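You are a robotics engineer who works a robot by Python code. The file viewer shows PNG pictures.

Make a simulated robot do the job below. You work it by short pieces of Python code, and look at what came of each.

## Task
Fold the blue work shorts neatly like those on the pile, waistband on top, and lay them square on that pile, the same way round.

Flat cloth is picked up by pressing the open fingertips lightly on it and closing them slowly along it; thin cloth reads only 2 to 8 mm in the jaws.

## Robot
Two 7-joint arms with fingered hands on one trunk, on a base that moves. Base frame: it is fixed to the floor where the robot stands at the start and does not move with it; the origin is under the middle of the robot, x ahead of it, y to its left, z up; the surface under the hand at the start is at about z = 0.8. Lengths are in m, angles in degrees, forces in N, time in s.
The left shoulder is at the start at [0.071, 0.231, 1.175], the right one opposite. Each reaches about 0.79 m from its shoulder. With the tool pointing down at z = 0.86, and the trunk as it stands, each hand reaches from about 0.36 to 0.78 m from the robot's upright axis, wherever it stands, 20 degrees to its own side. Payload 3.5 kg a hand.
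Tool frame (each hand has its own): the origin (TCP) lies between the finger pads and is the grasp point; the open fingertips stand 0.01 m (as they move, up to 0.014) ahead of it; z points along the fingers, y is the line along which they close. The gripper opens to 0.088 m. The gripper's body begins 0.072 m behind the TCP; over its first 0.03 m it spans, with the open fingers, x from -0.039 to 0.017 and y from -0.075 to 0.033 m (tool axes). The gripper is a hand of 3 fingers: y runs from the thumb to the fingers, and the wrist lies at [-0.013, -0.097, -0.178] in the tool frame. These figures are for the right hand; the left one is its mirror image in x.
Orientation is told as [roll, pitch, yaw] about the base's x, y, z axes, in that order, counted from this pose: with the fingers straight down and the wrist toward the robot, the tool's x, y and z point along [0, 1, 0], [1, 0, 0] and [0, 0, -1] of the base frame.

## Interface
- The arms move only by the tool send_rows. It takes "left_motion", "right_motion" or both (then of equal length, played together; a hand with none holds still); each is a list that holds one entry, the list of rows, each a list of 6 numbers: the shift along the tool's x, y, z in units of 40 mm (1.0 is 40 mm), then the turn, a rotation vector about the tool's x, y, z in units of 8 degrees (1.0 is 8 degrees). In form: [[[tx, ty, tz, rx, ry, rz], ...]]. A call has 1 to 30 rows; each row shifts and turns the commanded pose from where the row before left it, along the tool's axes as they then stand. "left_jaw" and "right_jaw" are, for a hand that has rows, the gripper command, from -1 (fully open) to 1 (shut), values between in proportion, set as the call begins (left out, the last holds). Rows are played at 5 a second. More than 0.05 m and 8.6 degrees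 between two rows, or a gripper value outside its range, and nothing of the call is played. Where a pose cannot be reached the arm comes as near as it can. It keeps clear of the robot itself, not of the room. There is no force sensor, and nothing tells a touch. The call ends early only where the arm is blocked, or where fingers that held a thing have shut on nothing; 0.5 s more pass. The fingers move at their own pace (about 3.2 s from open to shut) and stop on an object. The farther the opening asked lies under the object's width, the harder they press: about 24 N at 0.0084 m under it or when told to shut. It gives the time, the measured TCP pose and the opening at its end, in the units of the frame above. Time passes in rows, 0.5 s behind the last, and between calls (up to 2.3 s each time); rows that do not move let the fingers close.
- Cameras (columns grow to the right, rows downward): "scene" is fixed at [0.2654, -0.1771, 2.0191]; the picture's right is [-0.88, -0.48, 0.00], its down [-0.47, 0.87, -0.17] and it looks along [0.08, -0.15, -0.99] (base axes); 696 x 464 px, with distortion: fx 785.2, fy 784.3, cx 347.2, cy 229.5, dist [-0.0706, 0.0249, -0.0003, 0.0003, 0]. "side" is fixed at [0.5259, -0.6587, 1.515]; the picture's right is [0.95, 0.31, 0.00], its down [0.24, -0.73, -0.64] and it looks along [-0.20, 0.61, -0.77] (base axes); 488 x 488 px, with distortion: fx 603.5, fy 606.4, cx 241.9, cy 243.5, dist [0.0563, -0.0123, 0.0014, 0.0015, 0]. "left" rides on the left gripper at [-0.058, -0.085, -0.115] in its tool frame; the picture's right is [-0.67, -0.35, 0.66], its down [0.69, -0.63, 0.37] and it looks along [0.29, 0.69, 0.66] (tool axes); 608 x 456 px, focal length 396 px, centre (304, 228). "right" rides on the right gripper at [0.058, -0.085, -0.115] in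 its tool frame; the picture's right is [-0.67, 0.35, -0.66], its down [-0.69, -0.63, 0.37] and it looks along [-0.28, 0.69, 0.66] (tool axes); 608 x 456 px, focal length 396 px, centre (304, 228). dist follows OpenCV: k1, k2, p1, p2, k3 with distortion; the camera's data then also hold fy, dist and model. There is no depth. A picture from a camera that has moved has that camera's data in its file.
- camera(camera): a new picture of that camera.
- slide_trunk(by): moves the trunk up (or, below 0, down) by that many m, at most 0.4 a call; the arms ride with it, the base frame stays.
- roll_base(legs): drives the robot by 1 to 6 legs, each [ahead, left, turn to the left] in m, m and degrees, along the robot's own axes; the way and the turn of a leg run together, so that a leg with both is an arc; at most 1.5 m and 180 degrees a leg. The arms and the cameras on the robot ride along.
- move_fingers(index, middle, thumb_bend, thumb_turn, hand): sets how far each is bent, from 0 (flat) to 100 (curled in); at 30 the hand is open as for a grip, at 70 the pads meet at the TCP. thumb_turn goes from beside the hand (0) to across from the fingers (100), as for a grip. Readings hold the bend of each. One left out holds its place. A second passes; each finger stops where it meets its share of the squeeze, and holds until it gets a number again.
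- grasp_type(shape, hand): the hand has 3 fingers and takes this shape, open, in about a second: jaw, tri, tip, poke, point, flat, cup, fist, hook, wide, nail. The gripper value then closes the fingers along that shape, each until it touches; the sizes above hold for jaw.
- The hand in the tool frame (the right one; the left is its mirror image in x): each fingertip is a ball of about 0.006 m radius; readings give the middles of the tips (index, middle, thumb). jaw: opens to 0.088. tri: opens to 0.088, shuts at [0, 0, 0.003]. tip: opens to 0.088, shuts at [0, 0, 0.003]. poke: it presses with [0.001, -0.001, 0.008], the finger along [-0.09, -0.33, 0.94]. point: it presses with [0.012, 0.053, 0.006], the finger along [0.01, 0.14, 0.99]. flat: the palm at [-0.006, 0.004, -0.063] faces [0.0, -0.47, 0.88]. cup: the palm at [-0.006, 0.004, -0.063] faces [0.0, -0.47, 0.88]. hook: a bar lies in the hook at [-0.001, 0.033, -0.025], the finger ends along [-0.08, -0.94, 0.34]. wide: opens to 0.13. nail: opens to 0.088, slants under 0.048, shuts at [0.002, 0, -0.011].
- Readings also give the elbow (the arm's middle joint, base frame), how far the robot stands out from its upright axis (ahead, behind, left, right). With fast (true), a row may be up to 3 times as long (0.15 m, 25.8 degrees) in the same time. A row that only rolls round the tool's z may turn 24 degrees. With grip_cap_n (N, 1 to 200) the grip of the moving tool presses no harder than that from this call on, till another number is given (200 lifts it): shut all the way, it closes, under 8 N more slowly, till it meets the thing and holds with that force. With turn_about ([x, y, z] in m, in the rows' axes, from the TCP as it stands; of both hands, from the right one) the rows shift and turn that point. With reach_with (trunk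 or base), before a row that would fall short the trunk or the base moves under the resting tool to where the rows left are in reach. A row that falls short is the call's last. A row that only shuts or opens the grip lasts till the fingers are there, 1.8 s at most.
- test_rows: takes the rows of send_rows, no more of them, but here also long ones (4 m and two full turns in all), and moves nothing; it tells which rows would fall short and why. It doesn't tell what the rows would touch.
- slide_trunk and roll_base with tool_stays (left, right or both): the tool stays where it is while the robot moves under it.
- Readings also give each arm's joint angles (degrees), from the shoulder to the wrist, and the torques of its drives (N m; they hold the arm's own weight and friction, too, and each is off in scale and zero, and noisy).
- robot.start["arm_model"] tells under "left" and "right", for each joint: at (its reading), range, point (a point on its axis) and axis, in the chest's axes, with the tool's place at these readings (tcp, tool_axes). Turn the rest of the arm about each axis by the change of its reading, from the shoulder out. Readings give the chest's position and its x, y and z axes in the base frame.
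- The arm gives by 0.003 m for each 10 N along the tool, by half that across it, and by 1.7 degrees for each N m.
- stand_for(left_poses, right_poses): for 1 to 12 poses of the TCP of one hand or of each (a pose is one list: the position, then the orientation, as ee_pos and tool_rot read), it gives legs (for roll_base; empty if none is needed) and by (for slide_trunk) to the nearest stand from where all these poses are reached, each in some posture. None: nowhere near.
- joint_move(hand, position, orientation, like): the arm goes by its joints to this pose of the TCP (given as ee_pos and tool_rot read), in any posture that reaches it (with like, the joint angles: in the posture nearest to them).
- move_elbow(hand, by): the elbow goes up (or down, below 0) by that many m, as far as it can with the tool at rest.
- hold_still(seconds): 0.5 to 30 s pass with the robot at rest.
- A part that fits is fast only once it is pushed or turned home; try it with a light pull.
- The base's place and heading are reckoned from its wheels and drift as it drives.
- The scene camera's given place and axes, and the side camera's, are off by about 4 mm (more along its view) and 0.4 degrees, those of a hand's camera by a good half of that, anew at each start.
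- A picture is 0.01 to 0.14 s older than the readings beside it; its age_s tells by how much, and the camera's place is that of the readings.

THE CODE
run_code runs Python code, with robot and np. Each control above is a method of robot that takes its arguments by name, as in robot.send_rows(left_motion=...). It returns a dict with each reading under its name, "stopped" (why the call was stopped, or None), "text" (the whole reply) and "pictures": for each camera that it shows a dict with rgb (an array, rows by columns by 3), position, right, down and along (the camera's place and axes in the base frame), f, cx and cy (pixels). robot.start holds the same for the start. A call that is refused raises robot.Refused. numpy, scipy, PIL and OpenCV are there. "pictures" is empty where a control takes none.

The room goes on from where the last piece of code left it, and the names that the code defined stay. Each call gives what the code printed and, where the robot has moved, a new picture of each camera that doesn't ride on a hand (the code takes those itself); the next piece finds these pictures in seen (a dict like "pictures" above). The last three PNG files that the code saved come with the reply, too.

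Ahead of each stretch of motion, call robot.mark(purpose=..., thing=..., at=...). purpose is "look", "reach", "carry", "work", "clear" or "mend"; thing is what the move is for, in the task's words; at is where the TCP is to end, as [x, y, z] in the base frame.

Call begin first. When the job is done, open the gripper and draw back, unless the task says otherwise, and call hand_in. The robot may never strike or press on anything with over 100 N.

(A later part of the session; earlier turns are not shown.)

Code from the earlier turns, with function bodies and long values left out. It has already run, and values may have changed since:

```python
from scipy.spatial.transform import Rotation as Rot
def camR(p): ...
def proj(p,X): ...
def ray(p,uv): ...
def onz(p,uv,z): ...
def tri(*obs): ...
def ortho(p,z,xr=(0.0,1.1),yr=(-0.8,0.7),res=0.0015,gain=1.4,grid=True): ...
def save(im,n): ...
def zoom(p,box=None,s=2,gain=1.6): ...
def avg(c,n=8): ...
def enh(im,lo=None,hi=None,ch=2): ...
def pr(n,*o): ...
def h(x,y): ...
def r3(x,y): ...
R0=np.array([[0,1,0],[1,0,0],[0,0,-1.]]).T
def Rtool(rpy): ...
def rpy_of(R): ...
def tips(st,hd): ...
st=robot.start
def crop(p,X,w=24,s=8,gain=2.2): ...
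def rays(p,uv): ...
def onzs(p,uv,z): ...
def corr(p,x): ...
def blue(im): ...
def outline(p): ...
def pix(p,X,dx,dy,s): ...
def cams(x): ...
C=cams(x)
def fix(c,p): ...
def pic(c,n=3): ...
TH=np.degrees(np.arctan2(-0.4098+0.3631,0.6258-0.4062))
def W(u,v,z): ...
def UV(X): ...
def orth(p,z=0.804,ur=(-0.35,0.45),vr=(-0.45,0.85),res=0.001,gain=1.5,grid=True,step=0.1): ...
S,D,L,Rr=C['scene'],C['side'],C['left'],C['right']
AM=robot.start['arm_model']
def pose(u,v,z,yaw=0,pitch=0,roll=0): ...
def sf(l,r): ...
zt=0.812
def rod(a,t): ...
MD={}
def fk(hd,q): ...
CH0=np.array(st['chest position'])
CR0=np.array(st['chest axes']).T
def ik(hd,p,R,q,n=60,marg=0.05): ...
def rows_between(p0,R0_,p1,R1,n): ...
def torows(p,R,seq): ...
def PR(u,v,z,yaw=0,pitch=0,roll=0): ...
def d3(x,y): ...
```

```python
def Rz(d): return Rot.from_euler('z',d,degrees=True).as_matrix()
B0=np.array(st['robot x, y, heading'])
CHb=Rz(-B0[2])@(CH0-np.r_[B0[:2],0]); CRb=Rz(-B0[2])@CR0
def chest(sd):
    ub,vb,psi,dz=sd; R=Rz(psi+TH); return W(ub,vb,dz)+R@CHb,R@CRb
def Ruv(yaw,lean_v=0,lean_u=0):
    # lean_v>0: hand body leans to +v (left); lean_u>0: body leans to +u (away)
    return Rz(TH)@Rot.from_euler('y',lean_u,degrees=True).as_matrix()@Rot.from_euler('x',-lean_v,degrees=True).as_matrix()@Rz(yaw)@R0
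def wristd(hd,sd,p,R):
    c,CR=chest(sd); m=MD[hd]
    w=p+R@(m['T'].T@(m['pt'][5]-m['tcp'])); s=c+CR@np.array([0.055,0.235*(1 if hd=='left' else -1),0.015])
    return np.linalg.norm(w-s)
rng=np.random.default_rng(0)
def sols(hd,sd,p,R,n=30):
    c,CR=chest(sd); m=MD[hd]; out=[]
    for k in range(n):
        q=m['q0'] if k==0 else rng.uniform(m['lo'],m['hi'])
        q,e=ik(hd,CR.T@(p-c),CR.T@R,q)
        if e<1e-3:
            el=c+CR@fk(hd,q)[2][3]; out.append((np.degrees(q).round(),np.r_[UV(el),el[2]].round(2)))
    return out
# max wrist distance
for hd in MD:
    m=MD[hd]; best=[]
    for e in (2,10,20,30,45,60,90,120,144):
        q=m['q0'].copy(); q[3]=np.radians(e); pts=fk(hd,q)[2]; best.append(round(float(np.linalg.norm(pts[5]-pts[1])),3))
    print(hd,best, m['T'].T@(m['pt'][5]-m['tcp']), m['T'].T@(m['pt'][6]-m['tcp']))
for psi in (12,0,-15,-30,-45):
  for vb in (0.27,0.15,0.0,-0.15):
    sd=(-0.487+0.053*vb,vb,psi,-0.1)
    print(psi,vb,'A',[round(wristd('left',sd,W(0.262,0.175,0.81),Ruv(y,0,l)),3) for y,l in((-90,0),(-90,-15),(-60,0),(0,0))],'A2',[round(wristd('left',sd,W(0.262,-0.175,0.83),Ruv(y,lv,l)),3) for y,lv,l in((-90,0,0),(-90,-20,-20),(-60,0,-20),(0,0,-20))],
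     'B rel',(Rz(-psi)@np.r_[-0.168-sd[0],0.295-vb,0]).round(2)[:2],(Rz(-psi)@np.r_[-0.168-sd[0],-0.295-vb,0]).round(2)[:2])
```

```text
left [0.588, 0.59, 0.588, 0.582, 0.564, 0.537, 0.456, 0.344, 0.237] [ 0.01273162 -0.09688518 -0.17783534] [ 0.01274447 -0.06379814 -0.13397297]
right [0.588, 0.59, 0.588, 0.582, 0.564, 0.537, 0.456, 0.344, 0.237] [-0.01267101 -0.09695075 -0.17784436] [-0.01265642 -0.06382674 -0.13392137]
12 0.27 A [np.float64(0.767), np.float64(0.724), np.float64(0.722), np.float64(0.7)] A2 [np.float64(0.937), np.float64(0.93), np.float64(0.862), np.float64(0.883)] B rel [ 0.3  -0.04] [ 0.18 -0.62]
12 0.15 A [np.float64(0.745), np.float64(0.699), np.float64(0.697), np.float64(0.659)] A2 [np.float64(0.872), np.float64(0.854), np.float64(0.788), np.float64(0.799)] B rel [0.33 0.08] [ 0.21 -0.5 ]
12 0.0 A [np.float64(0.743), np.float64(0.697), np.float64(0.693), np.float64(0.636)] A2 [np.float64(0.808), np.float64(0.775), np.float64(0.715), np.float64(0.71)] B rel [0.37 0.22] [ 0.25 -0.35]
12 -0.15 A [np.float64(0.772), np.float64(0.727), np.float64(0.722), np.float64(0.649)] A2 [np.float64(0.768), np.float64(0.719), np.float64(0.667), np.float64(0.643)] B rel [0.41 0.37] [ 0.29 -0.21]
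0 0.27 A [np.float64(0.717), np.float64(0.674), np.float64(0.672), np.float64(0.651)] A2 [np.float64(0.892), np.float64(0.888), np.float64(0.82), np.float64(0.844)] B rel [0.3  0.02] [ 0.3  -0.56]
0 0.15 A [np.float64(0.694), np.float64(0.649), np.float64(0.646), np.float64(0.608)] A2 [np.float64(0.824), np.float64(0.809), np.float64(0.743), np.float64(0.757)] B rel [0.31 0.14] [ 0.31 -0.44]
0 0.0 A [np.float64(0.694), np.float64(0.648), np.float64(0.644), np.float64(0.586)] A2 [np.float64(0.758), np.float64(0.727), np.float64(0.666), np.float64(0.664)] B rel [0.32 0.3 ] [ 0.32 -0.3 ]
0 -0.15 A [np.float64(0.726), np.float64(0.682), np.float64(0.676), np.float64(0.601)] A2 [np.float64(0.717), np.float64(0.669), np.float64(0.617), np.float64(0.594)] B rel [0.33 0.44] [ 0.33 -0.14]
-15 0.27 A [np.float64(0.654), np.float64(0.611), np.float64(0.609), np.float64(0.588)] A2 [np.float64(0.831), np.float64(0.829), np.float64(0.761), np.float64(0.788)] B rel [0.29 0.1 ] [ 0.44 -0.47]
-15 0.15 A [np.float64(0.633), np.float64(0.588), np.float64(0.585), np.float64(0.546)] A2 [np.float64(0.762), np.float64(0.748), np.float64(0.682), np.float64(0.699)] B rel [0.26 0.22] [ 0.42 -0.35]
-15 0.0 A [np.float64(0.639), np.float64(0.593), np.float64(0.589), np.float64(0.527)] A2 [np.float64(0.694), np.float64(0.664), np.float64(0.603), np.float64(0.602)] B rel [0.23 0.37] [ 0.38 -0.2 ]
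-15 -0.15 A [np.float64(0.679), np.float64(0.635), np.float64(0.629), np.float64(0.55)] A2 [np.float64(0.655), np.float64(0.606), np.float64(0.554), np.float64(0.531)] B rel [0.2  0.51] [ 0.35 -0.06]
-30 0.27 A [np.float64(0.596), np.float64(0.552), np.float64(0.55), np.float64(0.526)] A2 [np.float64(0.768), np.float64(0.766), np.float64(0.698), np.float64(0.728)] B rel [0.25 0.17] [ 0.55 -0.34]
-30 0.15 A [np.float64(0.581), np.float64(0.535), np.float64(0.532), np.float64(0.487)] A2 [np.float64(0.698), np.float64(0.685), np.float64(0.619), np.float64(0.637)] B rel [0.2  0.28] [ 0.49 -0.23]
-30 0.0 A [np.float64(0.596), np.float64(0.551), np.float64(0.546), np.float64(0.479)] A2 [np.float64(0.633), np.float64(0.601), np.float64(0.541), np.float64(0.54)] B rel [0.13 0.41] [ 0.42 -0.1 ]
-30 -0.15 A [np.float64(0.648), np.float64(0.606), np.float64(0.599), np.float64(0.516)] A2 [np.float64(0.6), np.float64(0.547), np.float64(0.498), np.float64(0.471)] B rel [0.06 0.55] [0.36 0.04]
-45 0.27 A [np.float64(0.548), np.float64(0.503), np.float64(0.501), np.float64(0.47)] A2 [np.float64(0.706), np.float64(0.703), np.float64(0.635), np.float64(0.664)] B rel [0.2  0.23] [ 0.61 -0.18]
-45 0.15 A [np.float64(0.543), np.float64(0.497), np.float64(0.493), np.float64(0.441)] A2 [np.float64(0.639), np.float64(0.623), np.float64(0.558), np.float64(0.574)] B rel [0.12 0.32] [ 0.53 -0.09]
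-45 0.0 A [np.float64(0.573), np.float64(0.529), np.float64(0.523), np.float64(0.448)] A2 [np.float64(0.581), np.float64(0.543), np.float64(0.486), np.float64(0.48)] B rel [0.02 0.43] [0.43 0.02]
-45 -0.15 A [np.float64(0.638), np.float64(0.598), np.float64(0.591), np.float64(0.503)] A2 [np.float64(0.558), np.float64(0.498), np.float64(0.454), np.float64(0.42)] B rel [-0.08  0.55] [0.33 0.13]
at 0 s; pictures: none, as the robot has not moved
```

```python
CUR=robot.start
def cur(hd): return np.array(CUR[hd+'_ee_pos']),Rtool(CUR[hd+'_tool_rot'])
def curstand():
    b=CUR['robot x, y, heading']; return (*UV(np.array(b[:2])),b[2]-TH,CUR['chest position'][2]-CH0[2])
def emul(sd,p,R):
    c,CR=chest(sd); c0,CR0_=chest(curstand())
    return c0+CR0_@(CR.T@(p-c)),CR0_@CR.T@R
def test(seq,show=True):
    kw={}
    for k,hd in ((1,'left'),(2,'right')):
        if seq[0][k] is None: continue
        kw[hd+'_motion']=[torows(*cur(hd),[emul(s[0],*s[k]) for s in seq])]
    o=robot.test_rows(**kw)
    t='\n'.join(l for l in o['text'].split('\n') if 'fingertips at' not in l)
    if show: print(t)
    return o
def G(u,v,z,*a): return W(u,v,z),Ruv(*a)
for S1 in [(-0.49,0.30,-25,-0.1),(-0.49,0.25,-30,-0.1),(-0.49,0.35,-30,-0.1),(-0.49,0.27,-20,-0.1),(-0.49,0.30,-25,-0.05)]:
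    print(S1, wristd('left',S1,*G(0.25,0.175,0.81,-90,0,-28)))
    o=test([(S1,G(0.24,0.19,0.88,-90,0,-28),G(-0.15,0.29,0.88,85)),(S1,G(0.25,0.175,0.81,-90,0,-28),G(-0.15,0.29,0.81,85)),
      (S1,G(0.245,0.13,0.91,-90,0,-28),G(-0.145,0.15,1.03,85))])
print(o.keys())
```

```text
(-0.49, 0.3, -25, -0.1) 0.551909291647798
every row is in reach
(-0.49, 0.25, -30, -0.1) 0.516431245481811
right hand would fall short: row 1, 2, 3 (row 1: joint 2 at its end (1 is at the shoulder); short by 0.257 m and 45.0 degrees; the last pose is in reach with the trunk moved by -0.1 m; with reach_with the robot looks for a place from which the rows are in reach)
(-0.49, 0.35, -30, -0.1) 0.552671619418012
every row is in reach
(-0.49, 0.27, -20, -0.1) 0.5610571244657966
right hand would fall short: row 1 (row 1: joint 4 at its end (1 is at the shoulder); short by 0.337 m and 60.0 degrees; the last pose is in reach with the trunk moved by -0.1 m; with reach_with the robot looks for a place from which the rows are in reach)
(-0.49, 0.3, -25, -0.05) 0.5618814594920982
right hand would fall short: row 1 (row 1: joint 4 at its end (1 is at the shoulder); short by 0.368 m and 67.0 degrees; the last pose is in reach with the trunk moved by -0.15 m; with reach_with the robot looks for a place from which the rows are in reach)
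dict_keys(['stopped', 'text', 'right hand would fall short', 'left fingertips at the last pose, as now bent (base frame)', 'right fingertips at the last pose, as now bent (base frame)', 'pictures'])
at 0 s; pictures: scene, side
```

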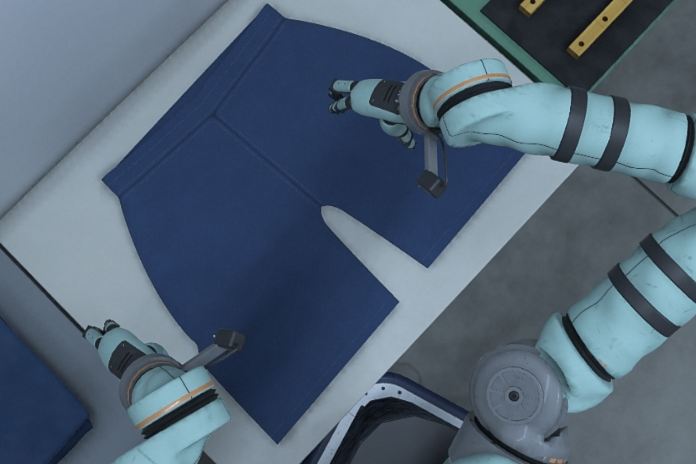

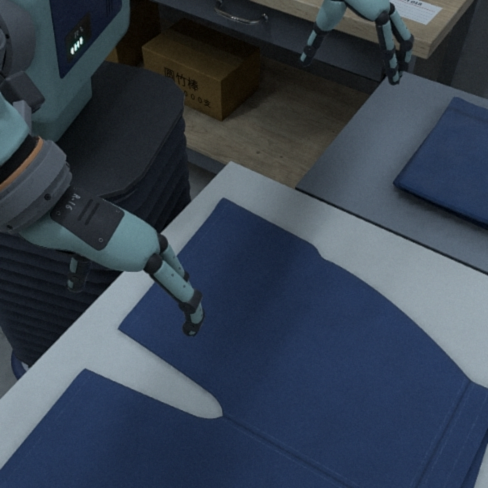

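```python
def job(dz,S1,S2,S3,yl=-160,yr=-10,lean=-15):
    S1=(*S1,dz);S2=(*S2,dz);S3=(*S3,dz)
    c,CR=chest(S1); Rb=Rz(S1[2]+TH)
    via=(W(S1[0],S1[1],0)+Rb@np.array([0.46,-0.12,0.98]),Rb@Rz(60)@R0)
    seq=[(S1,G(0.15,0.2,0.97,-70,0,-15),via),
     (S1,G(0.25,0.175,0.86,-90,0,-28),G(-0.15,0.29,0.86,85)),(S1,G(0.25,0.175,0.81,-90,0,-28),G(-0.15,0.29,0.81,85)),
     (S1,G(0.245,0.14,0.91,-90,0,-28),G(-0.145,0.17,1.03,85)),
     (S2,G(0.245,-0.14,0.91,-85,0,-28),G(-0.145,-0.17,1.03,90)),
     (S2,G(0.25,-0.175,0.82,-80,-15,-25),G(-0.15,-0.29,0.82,95,-25)),
     (S2,G(0.25,-0.22,0.82,-80,-15,-25),G(-0.15,-0.34,0.82,95,-25)),
     (S2,G(0.15,-0.15,0.92,-120,0,-10),G(-0.05,-0.32,0.92,40)),
     (S2,G(0.05,-0.035,0.81,yl),G(0.05,-0.24,0.81,yr)),
     (S2,G(0.05,-0.035,1.11,yl),G(0.05,-0.24,1.11,yr)),
     (S3,G(0.085,0.76,1.11,yl+87,0,lean),G(0.29,0.75,1.11,yr+87,0,lean)),
     (S3,G(0.085,0.75,1.05,yl+87,0,lean),G(0.29,0.74,1.05,yr+87,0,lean)),
     (S3,G(0.075,0.48,0.84,yl+87,0,lean),G(0.28,0.47,0.84,yr+87,-15,lean))]
    print([ (round(float(wristd('left',s[0],*s[1])),2),round(float(wristd('right',s[0],*s[2])),2)) for s in seq])
    return seq
for dz in (0,-0.06,-0.1):
    seq=job(dz,(-0.50,0.32,-27),(-0.505,-0.05,-25),(-0.45,0.54,22))
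    test(seq[:10])
```

```text
[(0.46, 0.35), (0.57, 0.43), (0.58, 0.45), (0.57, 0.4), (0.54, 0.41), (0.59, 0.49), (0.61, 0.51), (0.56, 0.44), (0.54, 0.52), (0.52, 0.51), (0.51, 0.62), (0.5, 0.61), (0.55, 0.56)]
left hand would fall short: row 7, 10 (row 7: the arm is stretched; short by 0.034 m and 0.0 degrees; another posture of the arm reaches the last pose; with reach_with the robot looks for a place from which the rows are in reach)
[(0.46, 0.35), (0.56, 0.42), (0.57, 0.43), (0.57, 0.42), (0.54, 0.42), (0.57, 0.47), (0.6, 0.48), (0.56, 0.43), (0.52, 0.51), (0.54, 0.53), (0.53, 0.64), (0.51, 0.62), (0.53, 0.54)]
left hand would fall short: row 7, 10 (row 7: the arm is stretched; short by 0.005 m and 0.0 degrees; another posture of the arm reaches the last pose; with reach_with the robot looks for a place from which the rows are in reach)
[(0.47, 0.36), (0.56, 0.41), (0.56, 0.42), (0.56, 0.43), (0.53, 0.43), (0.57, 0.45), (0.59, 0.47), (0.56, 0.43), (0.51, 0.5), (0.56, 0.54), (0.54, 0.65), (0.52, 0.63), (0.53, 0.53)]
left hand would fall short: row 10 (row 10: joint 5 at its end (1 is at the shoulder); short by 0.247 m and 0.0 degrees; another posture of the arm reaches the last pose; with reach_with the robot looks for a place from which the rows are in reach)
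at 0 s; pictures: scene, side
```

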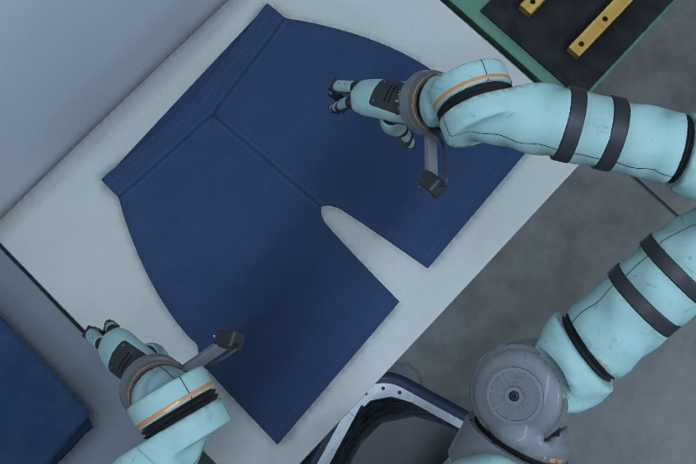

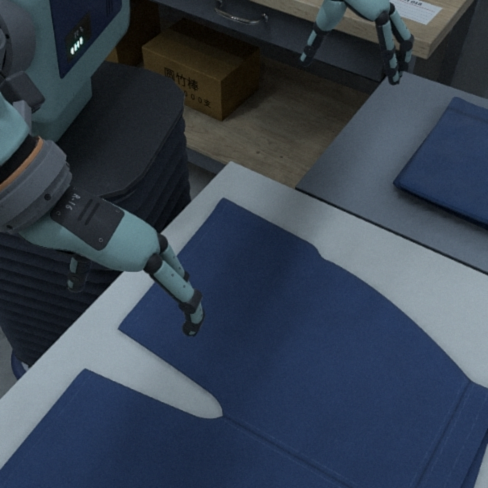

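```python
def sdf_box(sd,pt,hx,hy,r):
    d=Rz(-sd[2])[:2,:2]@(np.array(pt)-np.array(sd[:2])); q=np.abs(d)-[hx-r,hy-r]
    return np.linalg.norm(np.maximum(q,0))+min(max(q),0)-r
edge=[(-0.2263+0.0555*(v-0.4036),v) for v in np.arange(0.4036,-0.45,-0.01)]+[(u,0.403) for u in np.arange(-0.226,-0.09,0.01)]+[(-0.1+0.06*(v-0.4),v) for v in np.arange(0.4,0.8,0.01)]
legs_=[(a,b) for a in (-0.205,-0.16) for b in (0.335,0.38)]+[(-0.08,0.42),(-0.06,0.78)]
bench=[(u,0.84) for u in np.arange(-0.9,0,0.02)]
def clear(sd): return (round(min(sdf_box(sd,p,0.185,0.17,0.06) for p in edge),3),round(min(sdf_box(sd,p,0.225,0.2,0.05) for p in legs_),3),round(min(sdf_box(sd,p,0.225,0.2,0.05) for p in bench),3))
print(clear(curstand()))
for S3 in [(-0.45,0.54,22),(-0.45,0.54,30),(-0.45,0.54,38),(-0.42,0.55,30),(-0.42,0.55,38),(-0.48,0.5,35),(-0.48,0.5,45)]:
  for dz in (-0.03,):
    sd=(*S3,dz)
    out=[]
    for yl,yr in ((-150,-10),(-150,-25)):
      out.append([round(float(wristd(hd,sd,*g)),3) for hd,g in [('left',G(0.085,0.75,1.08,yl+87,0,-10)),('left',G(0.075,0.48,0.84,yl+87,0,-15)),('right',G(0.285,0.74,1.08,yr+87,0,-20)),('right',G(0.275,0.47,0.84,yr+87,-15,-15))]])
    print(S3,clear(sd),out)
for sd in [(-0.50,0.32,-27),(-0.50,0.36,-27),(-0.505,0.2,-27),(-0.505,-0.05,-25),(-0.505,-0.08,-28)]: print(sd,clear(sd))
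```

```text
(np.float64(0.033), np.float64(0.053), np.float64(0.337))
(-0.45, 0.54, 22) (np.float64(0.045), np.float64(0.04), np.float64(0.045)) [[0.51, 0.528, 0.598, 0.542], [0.51, 0.528, 0.58, 0.52]]
(-0.45, 0.54, 30) (np.float64(0.06), np.float64(0.061), np.float64(0.033)) [[0.543, 0.556, 0.565, 0.519], [0.543, 0.556, 0.547, 0.497]]
(-0.45, 0.54, 38) (np.float64(0.075), np.float64(0.077), np.float64(0.024)) [[0.576, 0.582, 0.534, 0.501], [0.576, 0.582, 0.515, 0.479]]
(-0.42, 0.55, 30) (np.float64(0.054), np.float64(0.055), np.float64(0.023)) [[0.513, 0.533, 0.535, 0.491], [0.513, 0.533, 0.517, 0.469]]
(-0.42, 0.55, 38) (np.float64(0.065), np.float64(0.066), np.float64(0.014)) [[0.546, 0.559, 0.504, 0.475], [0.546, 0.559, 0.485, 0.453]]
(-0.48, 0.5, 35) (np.float64(0.058), np.float64(0.056), np.float64(0.067)) [[0.599, 0.588, 0.59, 0.533], [0.599, 0.588, 0.572, 0.511]]
(-0.48, 0.5, 45) (np.float64(0.078), np.float64(0.079), np.float64(0.06)) [[0.64, 0.621, 0.553, 0.513], [0.64, 0.621, 0.534, 0.491]]
(-0.5, 0.32, -27) (np.float64(0.05), np.float64(0.021), np.float64(0.257))
(-0.5, 0.36, -27) (np.float64(0.052), np.float64(0.029), np.float64(0.217))
(-0.505, 0.2, -27) (np.float64(0.048), np.float64(0.061), np.float64(0.377))
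(-0.505, -0.05, -25) (np.float64(0.036), np.float64(0.276), np.float64(0.63))
(-0.505, -0.08, -28) (np.float64(0.032), np.float64(0.307), np.float64(0.655))
at 0 s; pictures: none, as the robot has not moved
```

```python
def ride(sa,sb,g):
    ca,Ra=chest(sa);cb,Rb=chest(sb); M=Rb@Ra.T; return cb+M@(g[0]-ca),M@g[1]
def job1(dz,S1,S2):
    S1=(*S1,dz);S2=(*S2,dz); Rb=Rz(S1[2]+TH)
    via=(W(S1[0],S1[1],0)+Rb@np.array([0.46,-0.12,0.98]),Rb@Rz(60)@R0)
    a,b=G(0.24,0.135,0.90,-95,0,-26),G(-0.15,0.165,1.02,85)
    a2,b2=ride(S1,S2,a),ride(S1,S2,b); print(UV(a2[0]),UV(b2[0]),clear(S1),clear(S2))
    seq=[(S1,G(0.15,0.2,0.97,-70,0,-15),via),
     (S1,G(0.255,0.165,0.86,-95,0,-26),G(-0.155,0.28,0.86,85)),(S1,G(0.255,0.165,0.81,-95,0,-26),G(-0.155,0.28,0.81,85)),
     (S1,a,b),
     (S2,G(0.255,-0.15,0.82,-80,-15,-26),G(-0.155,-0.27,0.82,95,-25)),
     (S2,G(0.255,-0.2,0.82,-80,-10,-26),G(-0.155,-0.33,0.82,95,-25)),
     (S2,G(0.15,-0.15,0.92,-120,0,-10),G(-0.05,-0.32,0.92,40)),
     (S2,G(0.05,-0.035,0.81,-150),G(0.05,-0.24,0.81,-15)),
     (S2,G(0.05,-0.035,1.11,-130),G(0.05,-0.24,1.11,0))]
    print([ (round(float(wristd('left',s[0],*s[1])),2),round(float(wristd('right',s[0],*s[2])),2)) for s in seq])
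    return seq
for a in [(-0.07,(-0.505,0.33,-35),(-0.51,-0.05,-27)),(-0.07,(-0.505,0.33,-32),(-0.51,-0.04,-26)),(-0.07,(-0.505,0.37,-37),(-0.51,-0.04,-27))]:
    test(job1(*a))
```

```text
[ 0.25488545 -0.13936133] [-0.13549724 -0.16395696] (np.float64(0.05), np.float64(0.023), np.float64(0.237)) (np.float64(0.039), np.float64(0.282), np.float64(0.627))
[(0.44, 0.36), (0.56, 0.44), (0.56, 0.45), (0.55, 0.45), (0.56, 0.46), (0.58, 0.48), (0.55, 0.45), (0.51, 0.52), (0.51, 0.54)]
left hand would fall short: row 9 (row 9: joint 5 at its end (1 is at the shoulder); short by 0.129 m and 9.0 degrees; another posture of the arm reaches the last pose; with reach_with the robot looks for a place from which the rows are in reach)
[ 0.25129526 -0.15599912] [-0.13970529 -0.16695705] (np.float64(0.052), np.float64(0.024), np.float64(0.24)) (np.float64(0.041), np.float64(0.271), np.float64(0.618))
[(0.45, 0.36), (0.57, 0.43), (0.58, 0.44), (0.56, 0.44), (0.57, 0.46), (0.59, 0.48), (0.56, 0.44), (0.51, 0.51), (0.52, 0.54)]
left hand would fall short: row 9 (row 9: joint 5 at its end (1 is at the shoulder); short by 0.118 m and 8.0 degrees; another posture of the arm reaches the last pose; with reach_with the robot looks for a place from which the rows are in reach)
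[ 0.26448528 -0.14200356] [-0.12480302 -0.18020739] (np.float64(0.051), np.float64(0.02), np.float64(0.195)) (np.float64(0.04), np.float64(0.273), np.float64(0.617))
[(0.45, 0.36), (0.57, 0.44), (0.57, 0.45), (0.56, 0.46), (0.56, 0.47), (0.58, 0.49), (0.56, 0.45), (0.51, 0.52), (0.51, 0.54)]
left hand would fall short: row 9 (row 9: joint 5 at its end (1 is at the shoulder); short by 0.121 m and 8.0 degrees; another posture of the arm reaches the last pose; with reach_with the robot looks for a place from which the rows are in reach)
at 0 s; pictures: scene, side
```

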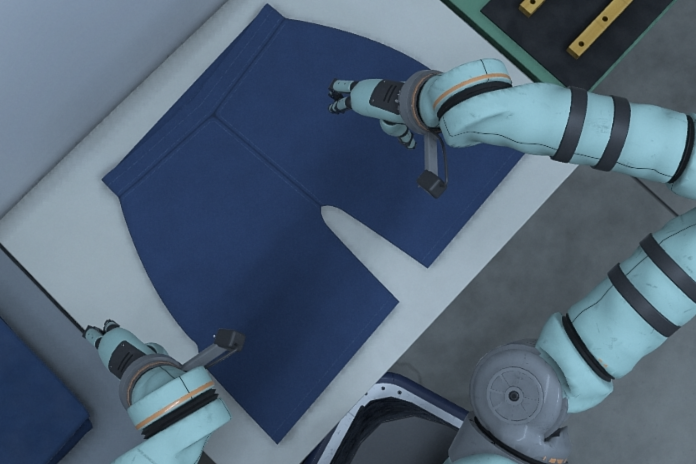

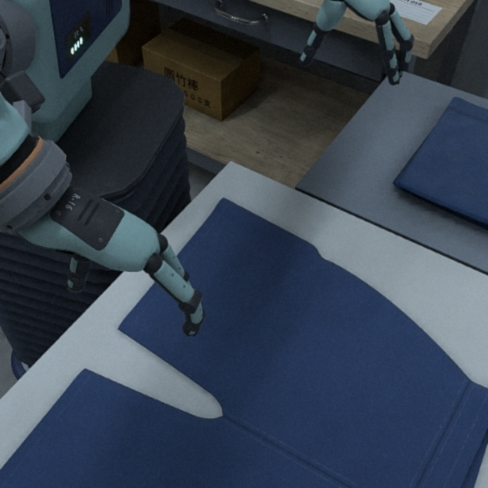

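```python
def job2(dz,dz2,S2,S3,yl,yr,ylift=20,lean=-15):
    S2b=(*S2,dz2);S2=(*S2,dz);S3=(*S3,dz2)
    return [(S2,G(0.255,-0.15,0.82,-80,-15,-26),G(-0.155,-0.27,0.82,95,-25)),
     (S2,G(0.15,-0.15,0.92,-110,0,-10),G(-0.05,-0.32,0.92,40)),
     (S2,G(0.05,-0.035,0.81,yl),G(0.05,-0.24,0.81,yr)),
     (S2b,G(0.02,-0.035,1.11,yl+ylift,10,-10),G(0.08,-0.235,1.11,yr+ylift)),
     (S3,G(0.085,0.76,1.11,yl+87,0,lean),G(0.29,0.75,1.11,yr+87,0,lean)),
     (S3,G(0.085,0.75,1.05,yl+87,0,lean),G(0.29,0.74,1.05,yr+87,0,lean)),
     (S3,G(0.075,0.48,0.84,yl+87,-10,lean),G(0.28,0.47,0.84,yr+87,-15,lean))]
for dz2 in (-0.07,0.03):
  for yl in (-165,-150,-135):
    print(dz2,yl); test(job2(-0.07,dz2,(-0.51,-0.05,-27),(-0.425,0.54,30),yl,-15))
```

```text
-0.07 -165
left hand would fall short: row 4, 5, 7 (row 4: joint 5 at its end (1 is at the shoulder); short by 0.152 m and 11.0 degrees; no clear posture reaches the last pose from here; it does with the base -0.071 m ahead and -0.071 to the left; it does with the tool turned by [-4.0, -14.0, -2.0] degrees about the base axes; with reach_with the robot looks for a place from which the rows are in reach)
-0.07 -150
every row is in reach
-0.07 -135
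every row is in reach
0.03 -165
left hand would fall short: row 7 (row 7: the arm would meet the robot's body; short by 0.025 m and 1.0 degrees; the last pose is in reach with the trunk moved by -0.1 m; with reach_with the robot looks for a place from which the rows are in reach)
0.03 -150
left hand would fall short: row 7 (row 7: the arm would meet the robot's body; short by 0.011 m and 0.0 degrees; the last pose is in reach with the trunk moved by -0.05 m; with reach_with the robot looks for a place from which the rows are in reach)
0.03 -135
every row is in reach
at 0 s; pictures: scene, side
```

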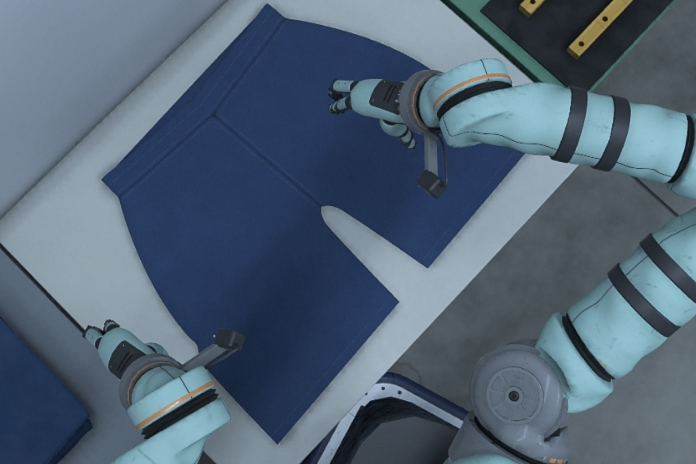

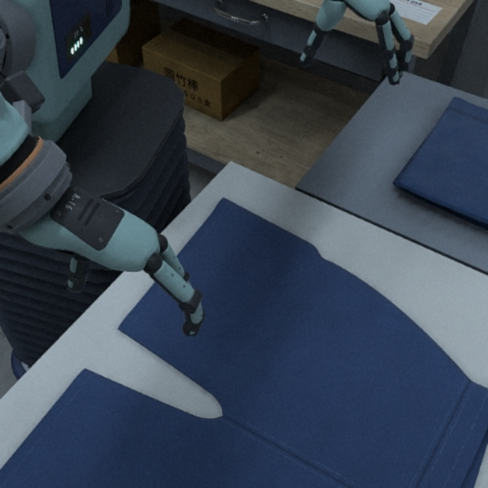

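```python
def leg(sa,sb):
    d=Rz(-sa[2])[:2,:2]@(np.array(sb[:2])-np.array(sa[:2])); th=np.radians(sb[2]-sa[2])
    if abs(th)<1e-4: return [float(d[0]),float(d[1]),0.]
    V=np.array([[np.sin(th),-(1-np.cos(th))],[1-np.cos(th),np.sin(th)]])/th
    t=np.linalg.solve(V,d); return [float(t[0]),float(t[1]),float(np.degrees(th))]
def along(sa,l,s):
    th=np.radians(l[2])*s+1e-9; V=np.array([[np.sin(th),-(1-np.cos(th))],[1-np.cos(th),np.sin(th)]])/th
    d=Rz(sa[2])[:2,:2]@V@np.array(l[:2])*s; return (sa[0]+d[0],sa[1]+d[1],sa[2]+l[2]*s,sa[3] if len(sa)>3 else 0)
def upd(o):
    global CUR
    CUR=o
    print('t',o['time'],'stopped',o['stopped'],'stand',np.round(curstand(),3))
    for hd in ('left','right'):
        p=np.array(o[hd+'_ee_pos']); print(hd,np.round(UV(p),4),p[2],o[hd+'_tool_rot'],'w',o[hd+'_gripper_width'],'q',o[hd+'_joint angles'])
    return o
S1=(-0.505,0.33,-35); l=leg(curstand(),S1); print(l)
print(np.array([clear(along(curstand(),l,s)) for s in np.linspace(0,1,6)]))
robot.mark(purpose='reach',thing='blue work shorts',at=list(map(float,W(0.255,0.17,0.81))))
upd(robot.roll_base(legs=[l]))
o=upd(robot.slide_trunk(by=-0.07))
print(o['text'])
```

```text
[-0.041656608875451744, 0.054211853543615685, -46.805636322142874]
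[[0.033 0.053 0.337]
 [0.057 0.058 0.353]
 [0.069 0.051 0.329]
 [0.06  0.036 0.294]
 [0.054 0.026 0.263]
 [0.05  0.023 0.237]]
t 6.5 stopped stopped in leg 1: the robot was blocked (the scanner: something stands in the base's way); the commanded pose is now the measured one stand [ -0.503   0.319 -28.294   0.   ]
left [-0.1316  0.0367] 1.1247 [0.1, 0.2, -40.5] w 0.0876 q [125.1, 32.0, -81.7, 97.3, 113.8, -102.2, 125.2]
right [-0.3872 -0.228 ] 1.125 [0.1, 0.1, -40.5] w 0.0877 q [78.2, 133.7, -60.5, 126.7, 126.2, -64.0, 36.9]
t 7.9 stopped None stand [ -0.503   0.319 -28.294  -0.074]
left [-0.1325  0.0374] 1.0561 [0.1, 0.2, -40.5] w 0.0876 q [142.9, 34.7, -93.1, 102.0, 118.8, -90.9, 124.6]
right [-0.3876 -0.2276] 1.0566 [0.0, -0.1, -40.5] w 0.0877 q [70.4, 147.3, -53.9, 129.0, 137.3, -53.6, 23.2]
time: 7.9
left_ee_pos: [0.2844, -0.299, 1.0561]
left_tool_rot: [0.1, 0.2, -40.5]
left_gripper_width: 0.0876
left_shape: jaw
left_bend: [30.0, 30.0, 30.0, 97.0]
left_fingertips: [[-0.0051, 0.0492, 0.002], [0.0087, 0.05, 0.0036], [-0.0001, -0.0505, 0.0011]]
left_joint angles: [142.9, 34.7, -93.1, 102.0, 118.8, -90.9, 124.6]
left_joint torques: [10.68, 2.95, 5.17, -2.24, -0.43, -0.04, -0.09]
left_elbow: [0.3739, 0.01, 1.295]
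right_ee_pos: [-0.0203, -0.5051, 1.0566]
right_tool_rot: [0.0, -0.1, -40.5]
right_gripper_width: 0.0877
right_shape: jaw
right_bend: [30.0, 30.0, 30.0, 97.0]
right_fingertips: [[0.0054, 0.0494, 0.0027], [-0.0092, 0.05, 0.0037], [0.0003, -0.049, 0.0012]]
right_joint angles: [70.4, 147.3, -53.9, 129.0, 137.3, -53.6, 23.2]
right_joint torques: [-0.06, 3.88, 5.6, -4.21, 0.0, 0.35, 0.04]
right_elbow: [-0.328, -0.27, 1.254]
trunk travel left (down, up): [-0.158, 0.296]
robot x, y, heading: [-0.0196, 0.0533, -40.3]
stands out: [0.52, 0.26, 0.3, 0.52]
chest position: [0.0121, 0.0275, 1.0771]
chest axes: [[0.7402, -0.6317, -0.2306], [0.6495, 0.7604, 0.0016], [0.1743, -0.1509, 0.9731]]
at 8 s; pictures: scene, side
```

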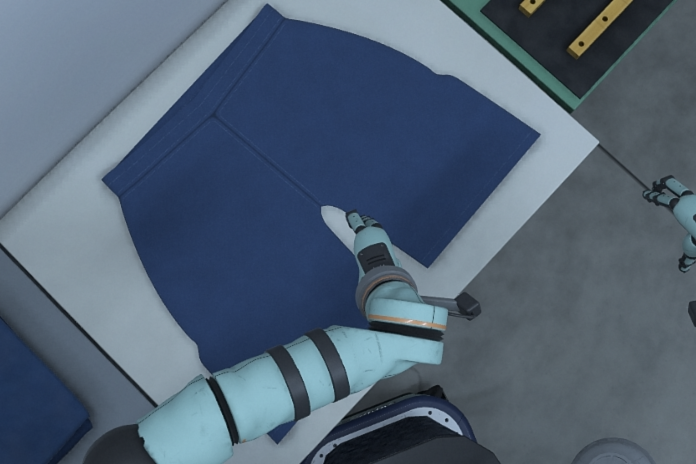

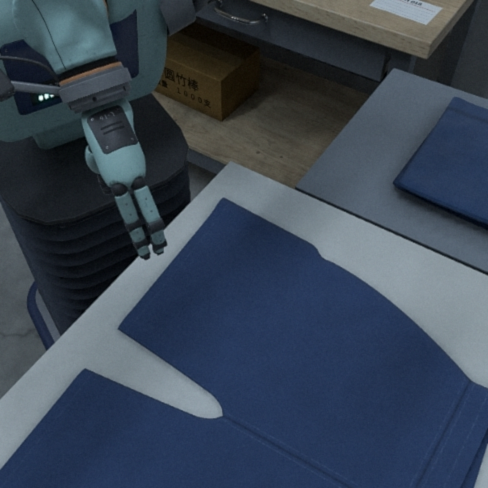

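```python
def rebase():
    global CHb,CRb,CH0
    b=CUR['robot x, y, heading']; CH0=np.array(CUR['chest position'])
    CHb=Rz(-b[2])@(CH0-np.r_[b[:2],0]); M=Rz(-b[2])@np.array(CUR['chest axes']).T; u_,_,vt=np.linalg.svd(M); CRb=u_@vt
rebase(); print(CHb)
S1=curstand(); S2=(-0.535,-0.05,-24,0)
Rb=Rz(S1[2]+TH)
via=(W(S1[0],S1[1],0)+Rb@np.array([0.45,-0.17,0.96]),Rb@Rz(55)@R0)
a,b=G(0.25,0.14,0.90,-95,0,-22),G(-0.14,0.17,1.02,85)
a2,b2=ride(S1,S2,a),ride(S1,S2,b); print(UV(a2[0]),UV(b2[0]),clear(S1),clear(S2))
seq=[(S1,G(0.13,0.17,0.97,-70,0,-12),via),
     (S1,G(0.255,0.165,0.86,-95,0,-22),G(-0.155,0.28,0.86,85)),(S1,G(0.255,0.165,0.81,-95,0,-22),G(-0.155,0.28,0.81,85)),
     (S1,a,b),
     (S2,G(0.255,-0.15,0.82,-80,-15,-26),G(-0.155,-0.27,0.82,95,-25)),
     (S2,G(0.255,-0.2,0.82,-80,-10,-26),G(-0.155,-0.33,0.82,95,-25))]
print([ (round(float(wristd('left',s[0],*s[1])),2),round(float(wristd('right',s[0],*s[2])),2)) for s in seq])
test(seq)
S,D=pic('scene'),pic('side')
TL,TR=tips(CUR,'left'),tips(CUR,'right')
save(np.vstack([np.hstack([crop(D,X) for X in TL]),np.hstack([crop(S,X) for X in TR])]),'z1.png')
save(np.hstack([zoom(pic('left'),None,1,1.8),zoom(pic('right'),None,1,1.8)]),'z2.png')
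```

```text
[4.08637624e-02 8.26393104e-04 1.07710000e+00]
[ 0.22936955 -0.17182793] [-0.16178195 -0.1711156 ] (np.float64(0.052), np.float64(0.024), np.float64(0.256)) (np.float64(0.067), np.float64(0.286), np.float64(0.632))
[(0.44, 0.31), (0.56, 0.4), (0.57, 0.41), (0.56, 0.41), (0.57, 0.45), (0.58, 0.47)]
every row is in reach
at 8 s; pictures: scene, side, z1.png, z2.png
```

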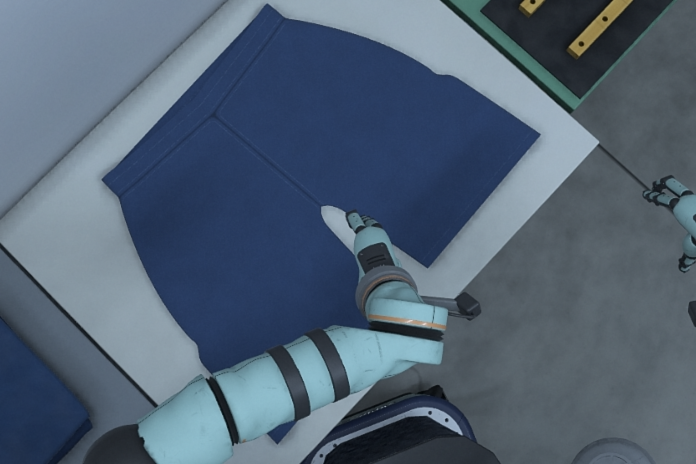

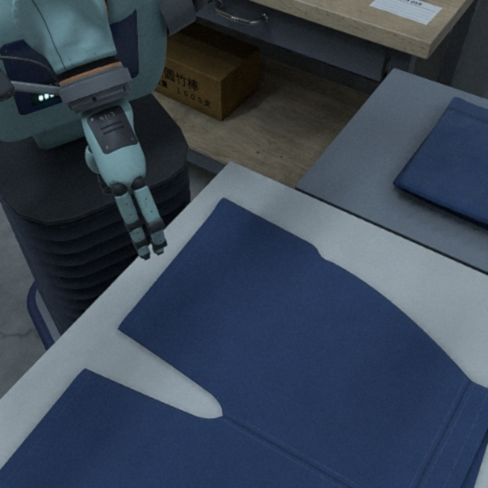

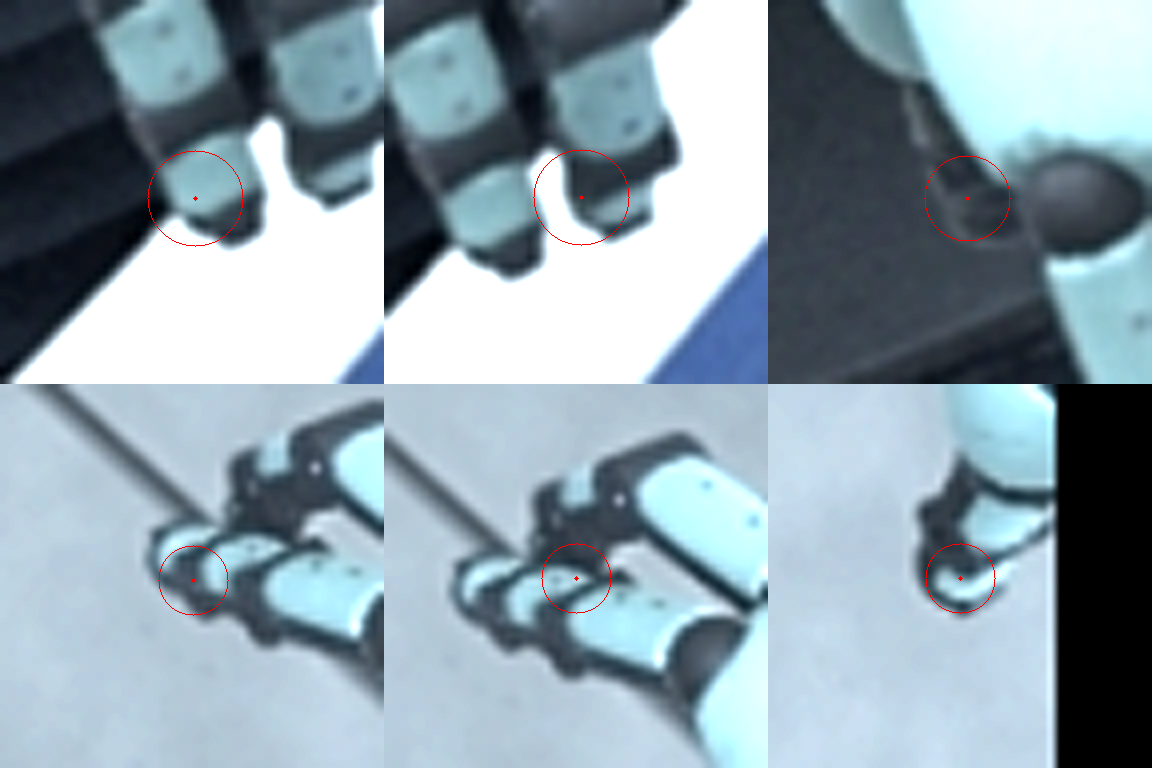

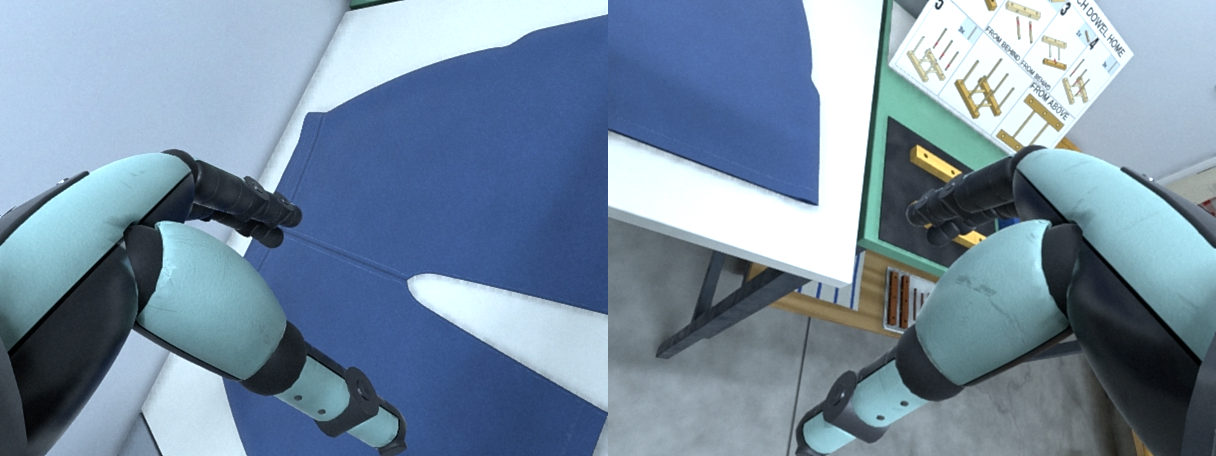

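```python
L1,R1=pic('left'),pic('right')
print('foot',UV(onz(R1,(49,356),0.0)),UV(onz(R1,(62,360),0.0)),'corner',UV(onz(R1,(245,283),0.8)),'hem R',UV(onz(R1,(211,205),0.803)),UV(onz(S,(540,134),0.803)))
def spline(keys,n=None,vmax=0.035,amax=6.0,ease=True):
    # keys: list of (p,R); smooth path through them
    from scipy.interpolate import PchipInterpolator as PC, CubicSpline
    from scipy.spatial.transform import RotationSpline
    P_=np.array([k[0] for k in keys]); Rs=Rot.from_matrix([k[1] for k in keys])
    d=np.maximum(np.linalg.norm(np.diff(P_,axis=0),axis=1)/vmax,np.degrees((Rs[:-1].inv()*Rs[1:]).magnitude())/amax)+1e-3
    return P_,Rs,d
def path(KL,KR,vmax=0.035,amax=6.0,n=None):
    from scipy.interpolate import PchipInterpolator as PC
    from scipy.spatial.transform import Slerp
    Ks={hd:spline([cur(hd)]+K,vmax=vmax,amax=amax) for hd,K in (('left',KL),('right',KR)) if K}
    d=np.max([k[2] for k in Ks.values()],0); T=np.r_[0,np.cumsum(d)]
    if n is None: n=int(np.ceil(T[-1]*1.2))+1
    n=min(n,30)
    w=np.minimum(1,np.minimum(np.arange(1,n+1),np.arange(n,0,-1))/3.0); s=np.cumsum(w)/w.sum()*T[-1]; s[-1]=T[-1]
    out={}
    for hd,(P_,Rs,_) in Ks.items():
        pp=PC(T,P_)(s); RR=Slerp(T,Rs)(np.clip(s,0,T[-1])).as_matrix()
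        out[hd]=list(zip(pp,RR))
    return out
CMD={hd:cur(hd) for hd in ('left','right')}
def mk(pa):
    kw={hd+'_motion':[torows(*CMD[hd],seq)] for hd,seq in pa.items()}
    for k,v in kw.items():
        a=np.array(v[0]); assert np.linalg.norm(a[:,:3],axis=1).max()<1.24 and np.linalg.norm(a[:,3:],axis=1).max()<1.07,(k,np.linalg.norm(a[:,:3],axis=1).max(),np.linalg.norm(a[:,3:],axis=1).max())
    return kw
def chk(pa):
    o=robot.test_rows(**mk(pa)); t=[l for l in o['text'].split('\n') if 'fingertips at' not in l]; print(len(list(pa.values())[0]),'rows',t); return 'every row' in o['text']
def go(pa,**k):
    o=robot.send_rows(**mk(pa),**k)
    upd(o)
    for hd in pa: CMD[hd]=pa[hd][-1] if o['stopped'] is None else cur(hd)
    for hd in pa: print(hd,'err mm',np.round(1000*(cur(hd)[0]-pa[hd][-1][0]),1),'tips',np.round(np.c_[UV(tips(o,hd)),tips(o,hd)[:,2]],4).tolist(),'bend',o[hd+'_bend'],'tq',o[hd+'_joint torques'])
    return o
pa=path([G(0.10,0.16,0.99,-68,0,-11),G(0.255,0.163,0.85,-95,0,-22)],[via,G(-0.158,0.278,0.85,85)])
if chk(pa):
    robot.mark(purpose='reach',thing='blue work shorts',at=list(map(float,W(0.255,0.163,0.812))))
    o=go(pa,left_jaw=-0.05,right_jaw=-0.05)
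    print(o['left_fingertips'],o['right_fingertips'])
    L2,R2=pic('left'),pic('right')
    save(np.hstack([zoom(L2,None,1.3,1.6),zoom(R2,None,1.3,1.6)]),'z2.png')
```

```text
foot [-0.24472128 -0.33087923] [-0.25108689 -0.36130299] corner [-0.27296903 -0.37460692] hem R [-0.1900808  -0.31944877] [-0.18916214 -0.31826916]
24 rows ['every row is in reach']
t 14.0 stopped None stand [ -0.503   0.319 -28.294  -0.   ]
left [0.2554 0.1637] 0.8503 [21.9, 1.7, -106.7] w 0.0459 q [86.5, 47.9, -68.0, 51.8, 116.2, -54.9, -44.4]
right [-0.1591  0.2797] 0.8504 [0.3, 0.0, 73.0] w 0.0456 q [83.5, 22.0, -66.3, 108.8, 104.4, -75.3, 6.2]
left err mm [0.6 0.6 0.3] tips [[0.2497, 0.1355, 0.8448], [0.2623, 0.134, 0.8504], [0.2582, 0.1939, 0.8495]] bend [49.0, 49.0, 50.0, 100.0] tq [15.03, 3.38, 6.05, 1.24, 0.16, 0.26, -0.09]
right err mm [-0.7  1.9  0.4] tips [[-0.1621, 0.3093, 0.846], [-0.1469, 0.3084, 0.847], [-0.1617, 0.2499, 0.8482]] bend [49.0, 49.0, 51.0, 100.0] tq [9.81, 1.63, 7.75, 1.87, 0.08, 0.39, 0.0]
[[-0.0049, 0.0287, 0.003], [0.009, 0.029, 0.0026], [-0.0004, -0.0303, 0.0017]] [[0.0056, 0.0292, 0.0044], [-0.0096, 0.0296, 0.0033], [0.0, -0.0299, 0.0022]]
at 14 s; pictures: scene, side, z2.png
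```

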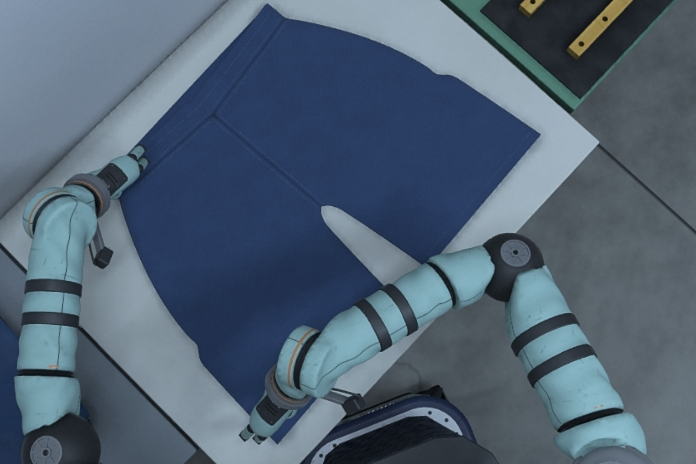

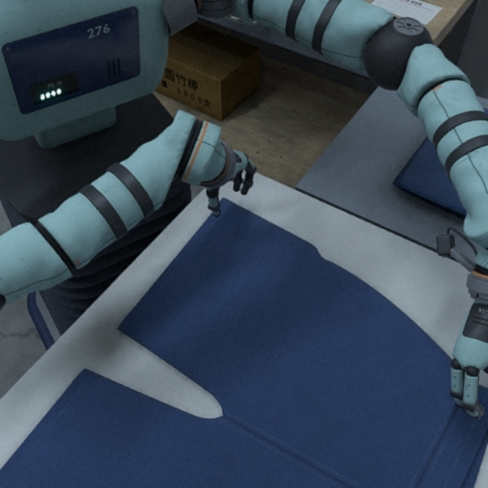

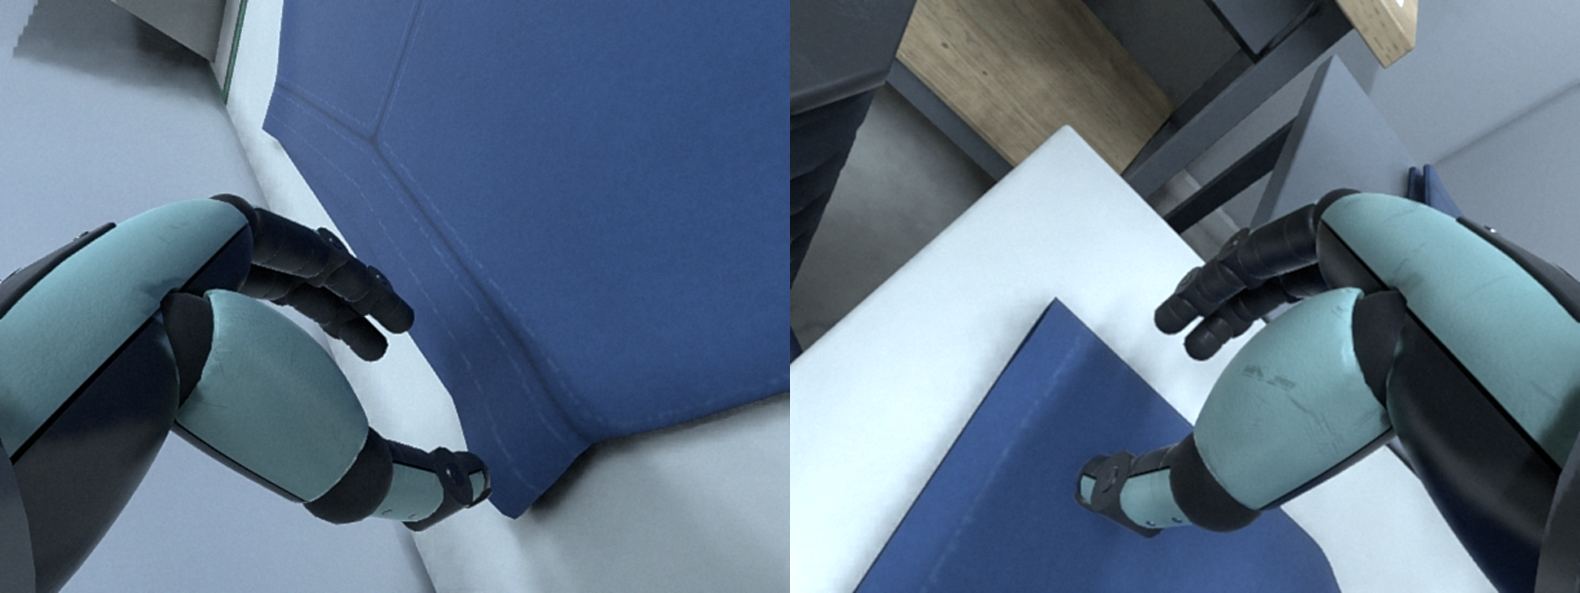

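```python
def z13(x,y,off=0): return ((x-off+0.5)/1.3-0.5,(y+0.5)/1.3-0.5)
S0,D0=C['scene'],C['side']
def pu(n,*o):
    X,e=tri(*o); print(n,np.round(UV(X),4),round(X[2],4),np.round(e,4)); return X
pu('hem',(R2,z13(1057,298,790)),(S0,h(555,888)),(D0,d3(672,593)))
pu('hem S',(R2,z13(1057,298,790)),(S0,h(555,888)))
print(UV(onz(R2,z13(1057,298,790),0.804)))
pu('tbl',(R2,z13(1066,124,790)),(D0,d3(693,484)))
pu('bandlow',(L2,z13(592,441)),(S0,h(241,396)),(D0,d3(1412,1142)),(C['left'],(330+502/3-.33,428/3-.33)))
pu('bandtop',(L2,z13(515,518)),(S0,h(204,358)),(C['left'],(330+461/3-.33,358/3-.33)))
pu('centre',(L2,z13(375,141)),(S0,h(430,231)),(C['right'],r3(608,516)))
pu('crotch',(L1,(408,281)),(S0,h(642,412)),(D0,d3(668,1247)))
# width of the leg seen from R2 gives the height by scale
for z in (0.80,0.804,0.808): print(z,UV(onz(R2,z13(1057,298,790),z)).round(4),UV(onz(R2,z13(1066,124,790),z-0.003)).round(4),UV(onz(R2,z13(1321,545,790),z)).round(4),UV(onz(R2,z13(853,592,790),z)).round(4))
a=orth(R2,0.804,(-0.26,0.04),(0.15,0.45),0.0005,step=0.05); b=orth(S0,0.804,(-0.26,0.04),(0.15,0.45),0.0005,step=0.05)
save(np.hstack([a,b]),'z1.png')
save(zoom(R2,(440,90,560,210),7,2.0),'z2.png')
```

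```text
hem [-0.189   0.3175] 0.8052 [0.0013 0.0006 0.0009]
hem S [-0.1889  0.3179] 0.803 [0.0007 0.0007]
[-0.18838462  0.31687701]
tbl [-0.2291  0.4082] 0.7942 [0.0006 0.0006]
bandlow [0.2474 0.1963] 0.8103 [0.0021 0.0012 0.0016 0.002 ]
bandtop [0.286  0.1929] 0.8152 [0.002  0.0017 0.0013]
centre [ 0.2267 -0.    ] 0.8043 [0.0011 0.0012 0.0005]
crotch [-0.0011 -0.0003] 0.7992 [0.0026 0.0017 0.0021]
0.8 [-0.1876  0.3198] [-0.2288  0.404 ] [-0.0151  0.3026] [-0.1898  0.2116]
0.804 [-0.1884  0.3169] [-0.2286  0.3992] [-0.0201  0.3002] [-0.1906  0.2114]
0.808 [-0.1892  0.314 ] [-0.2285  0.3944] [-0.0251  0.2977] [-0.1914  0.2111]
at 14 s; pictures: z1.png, z2.png
```

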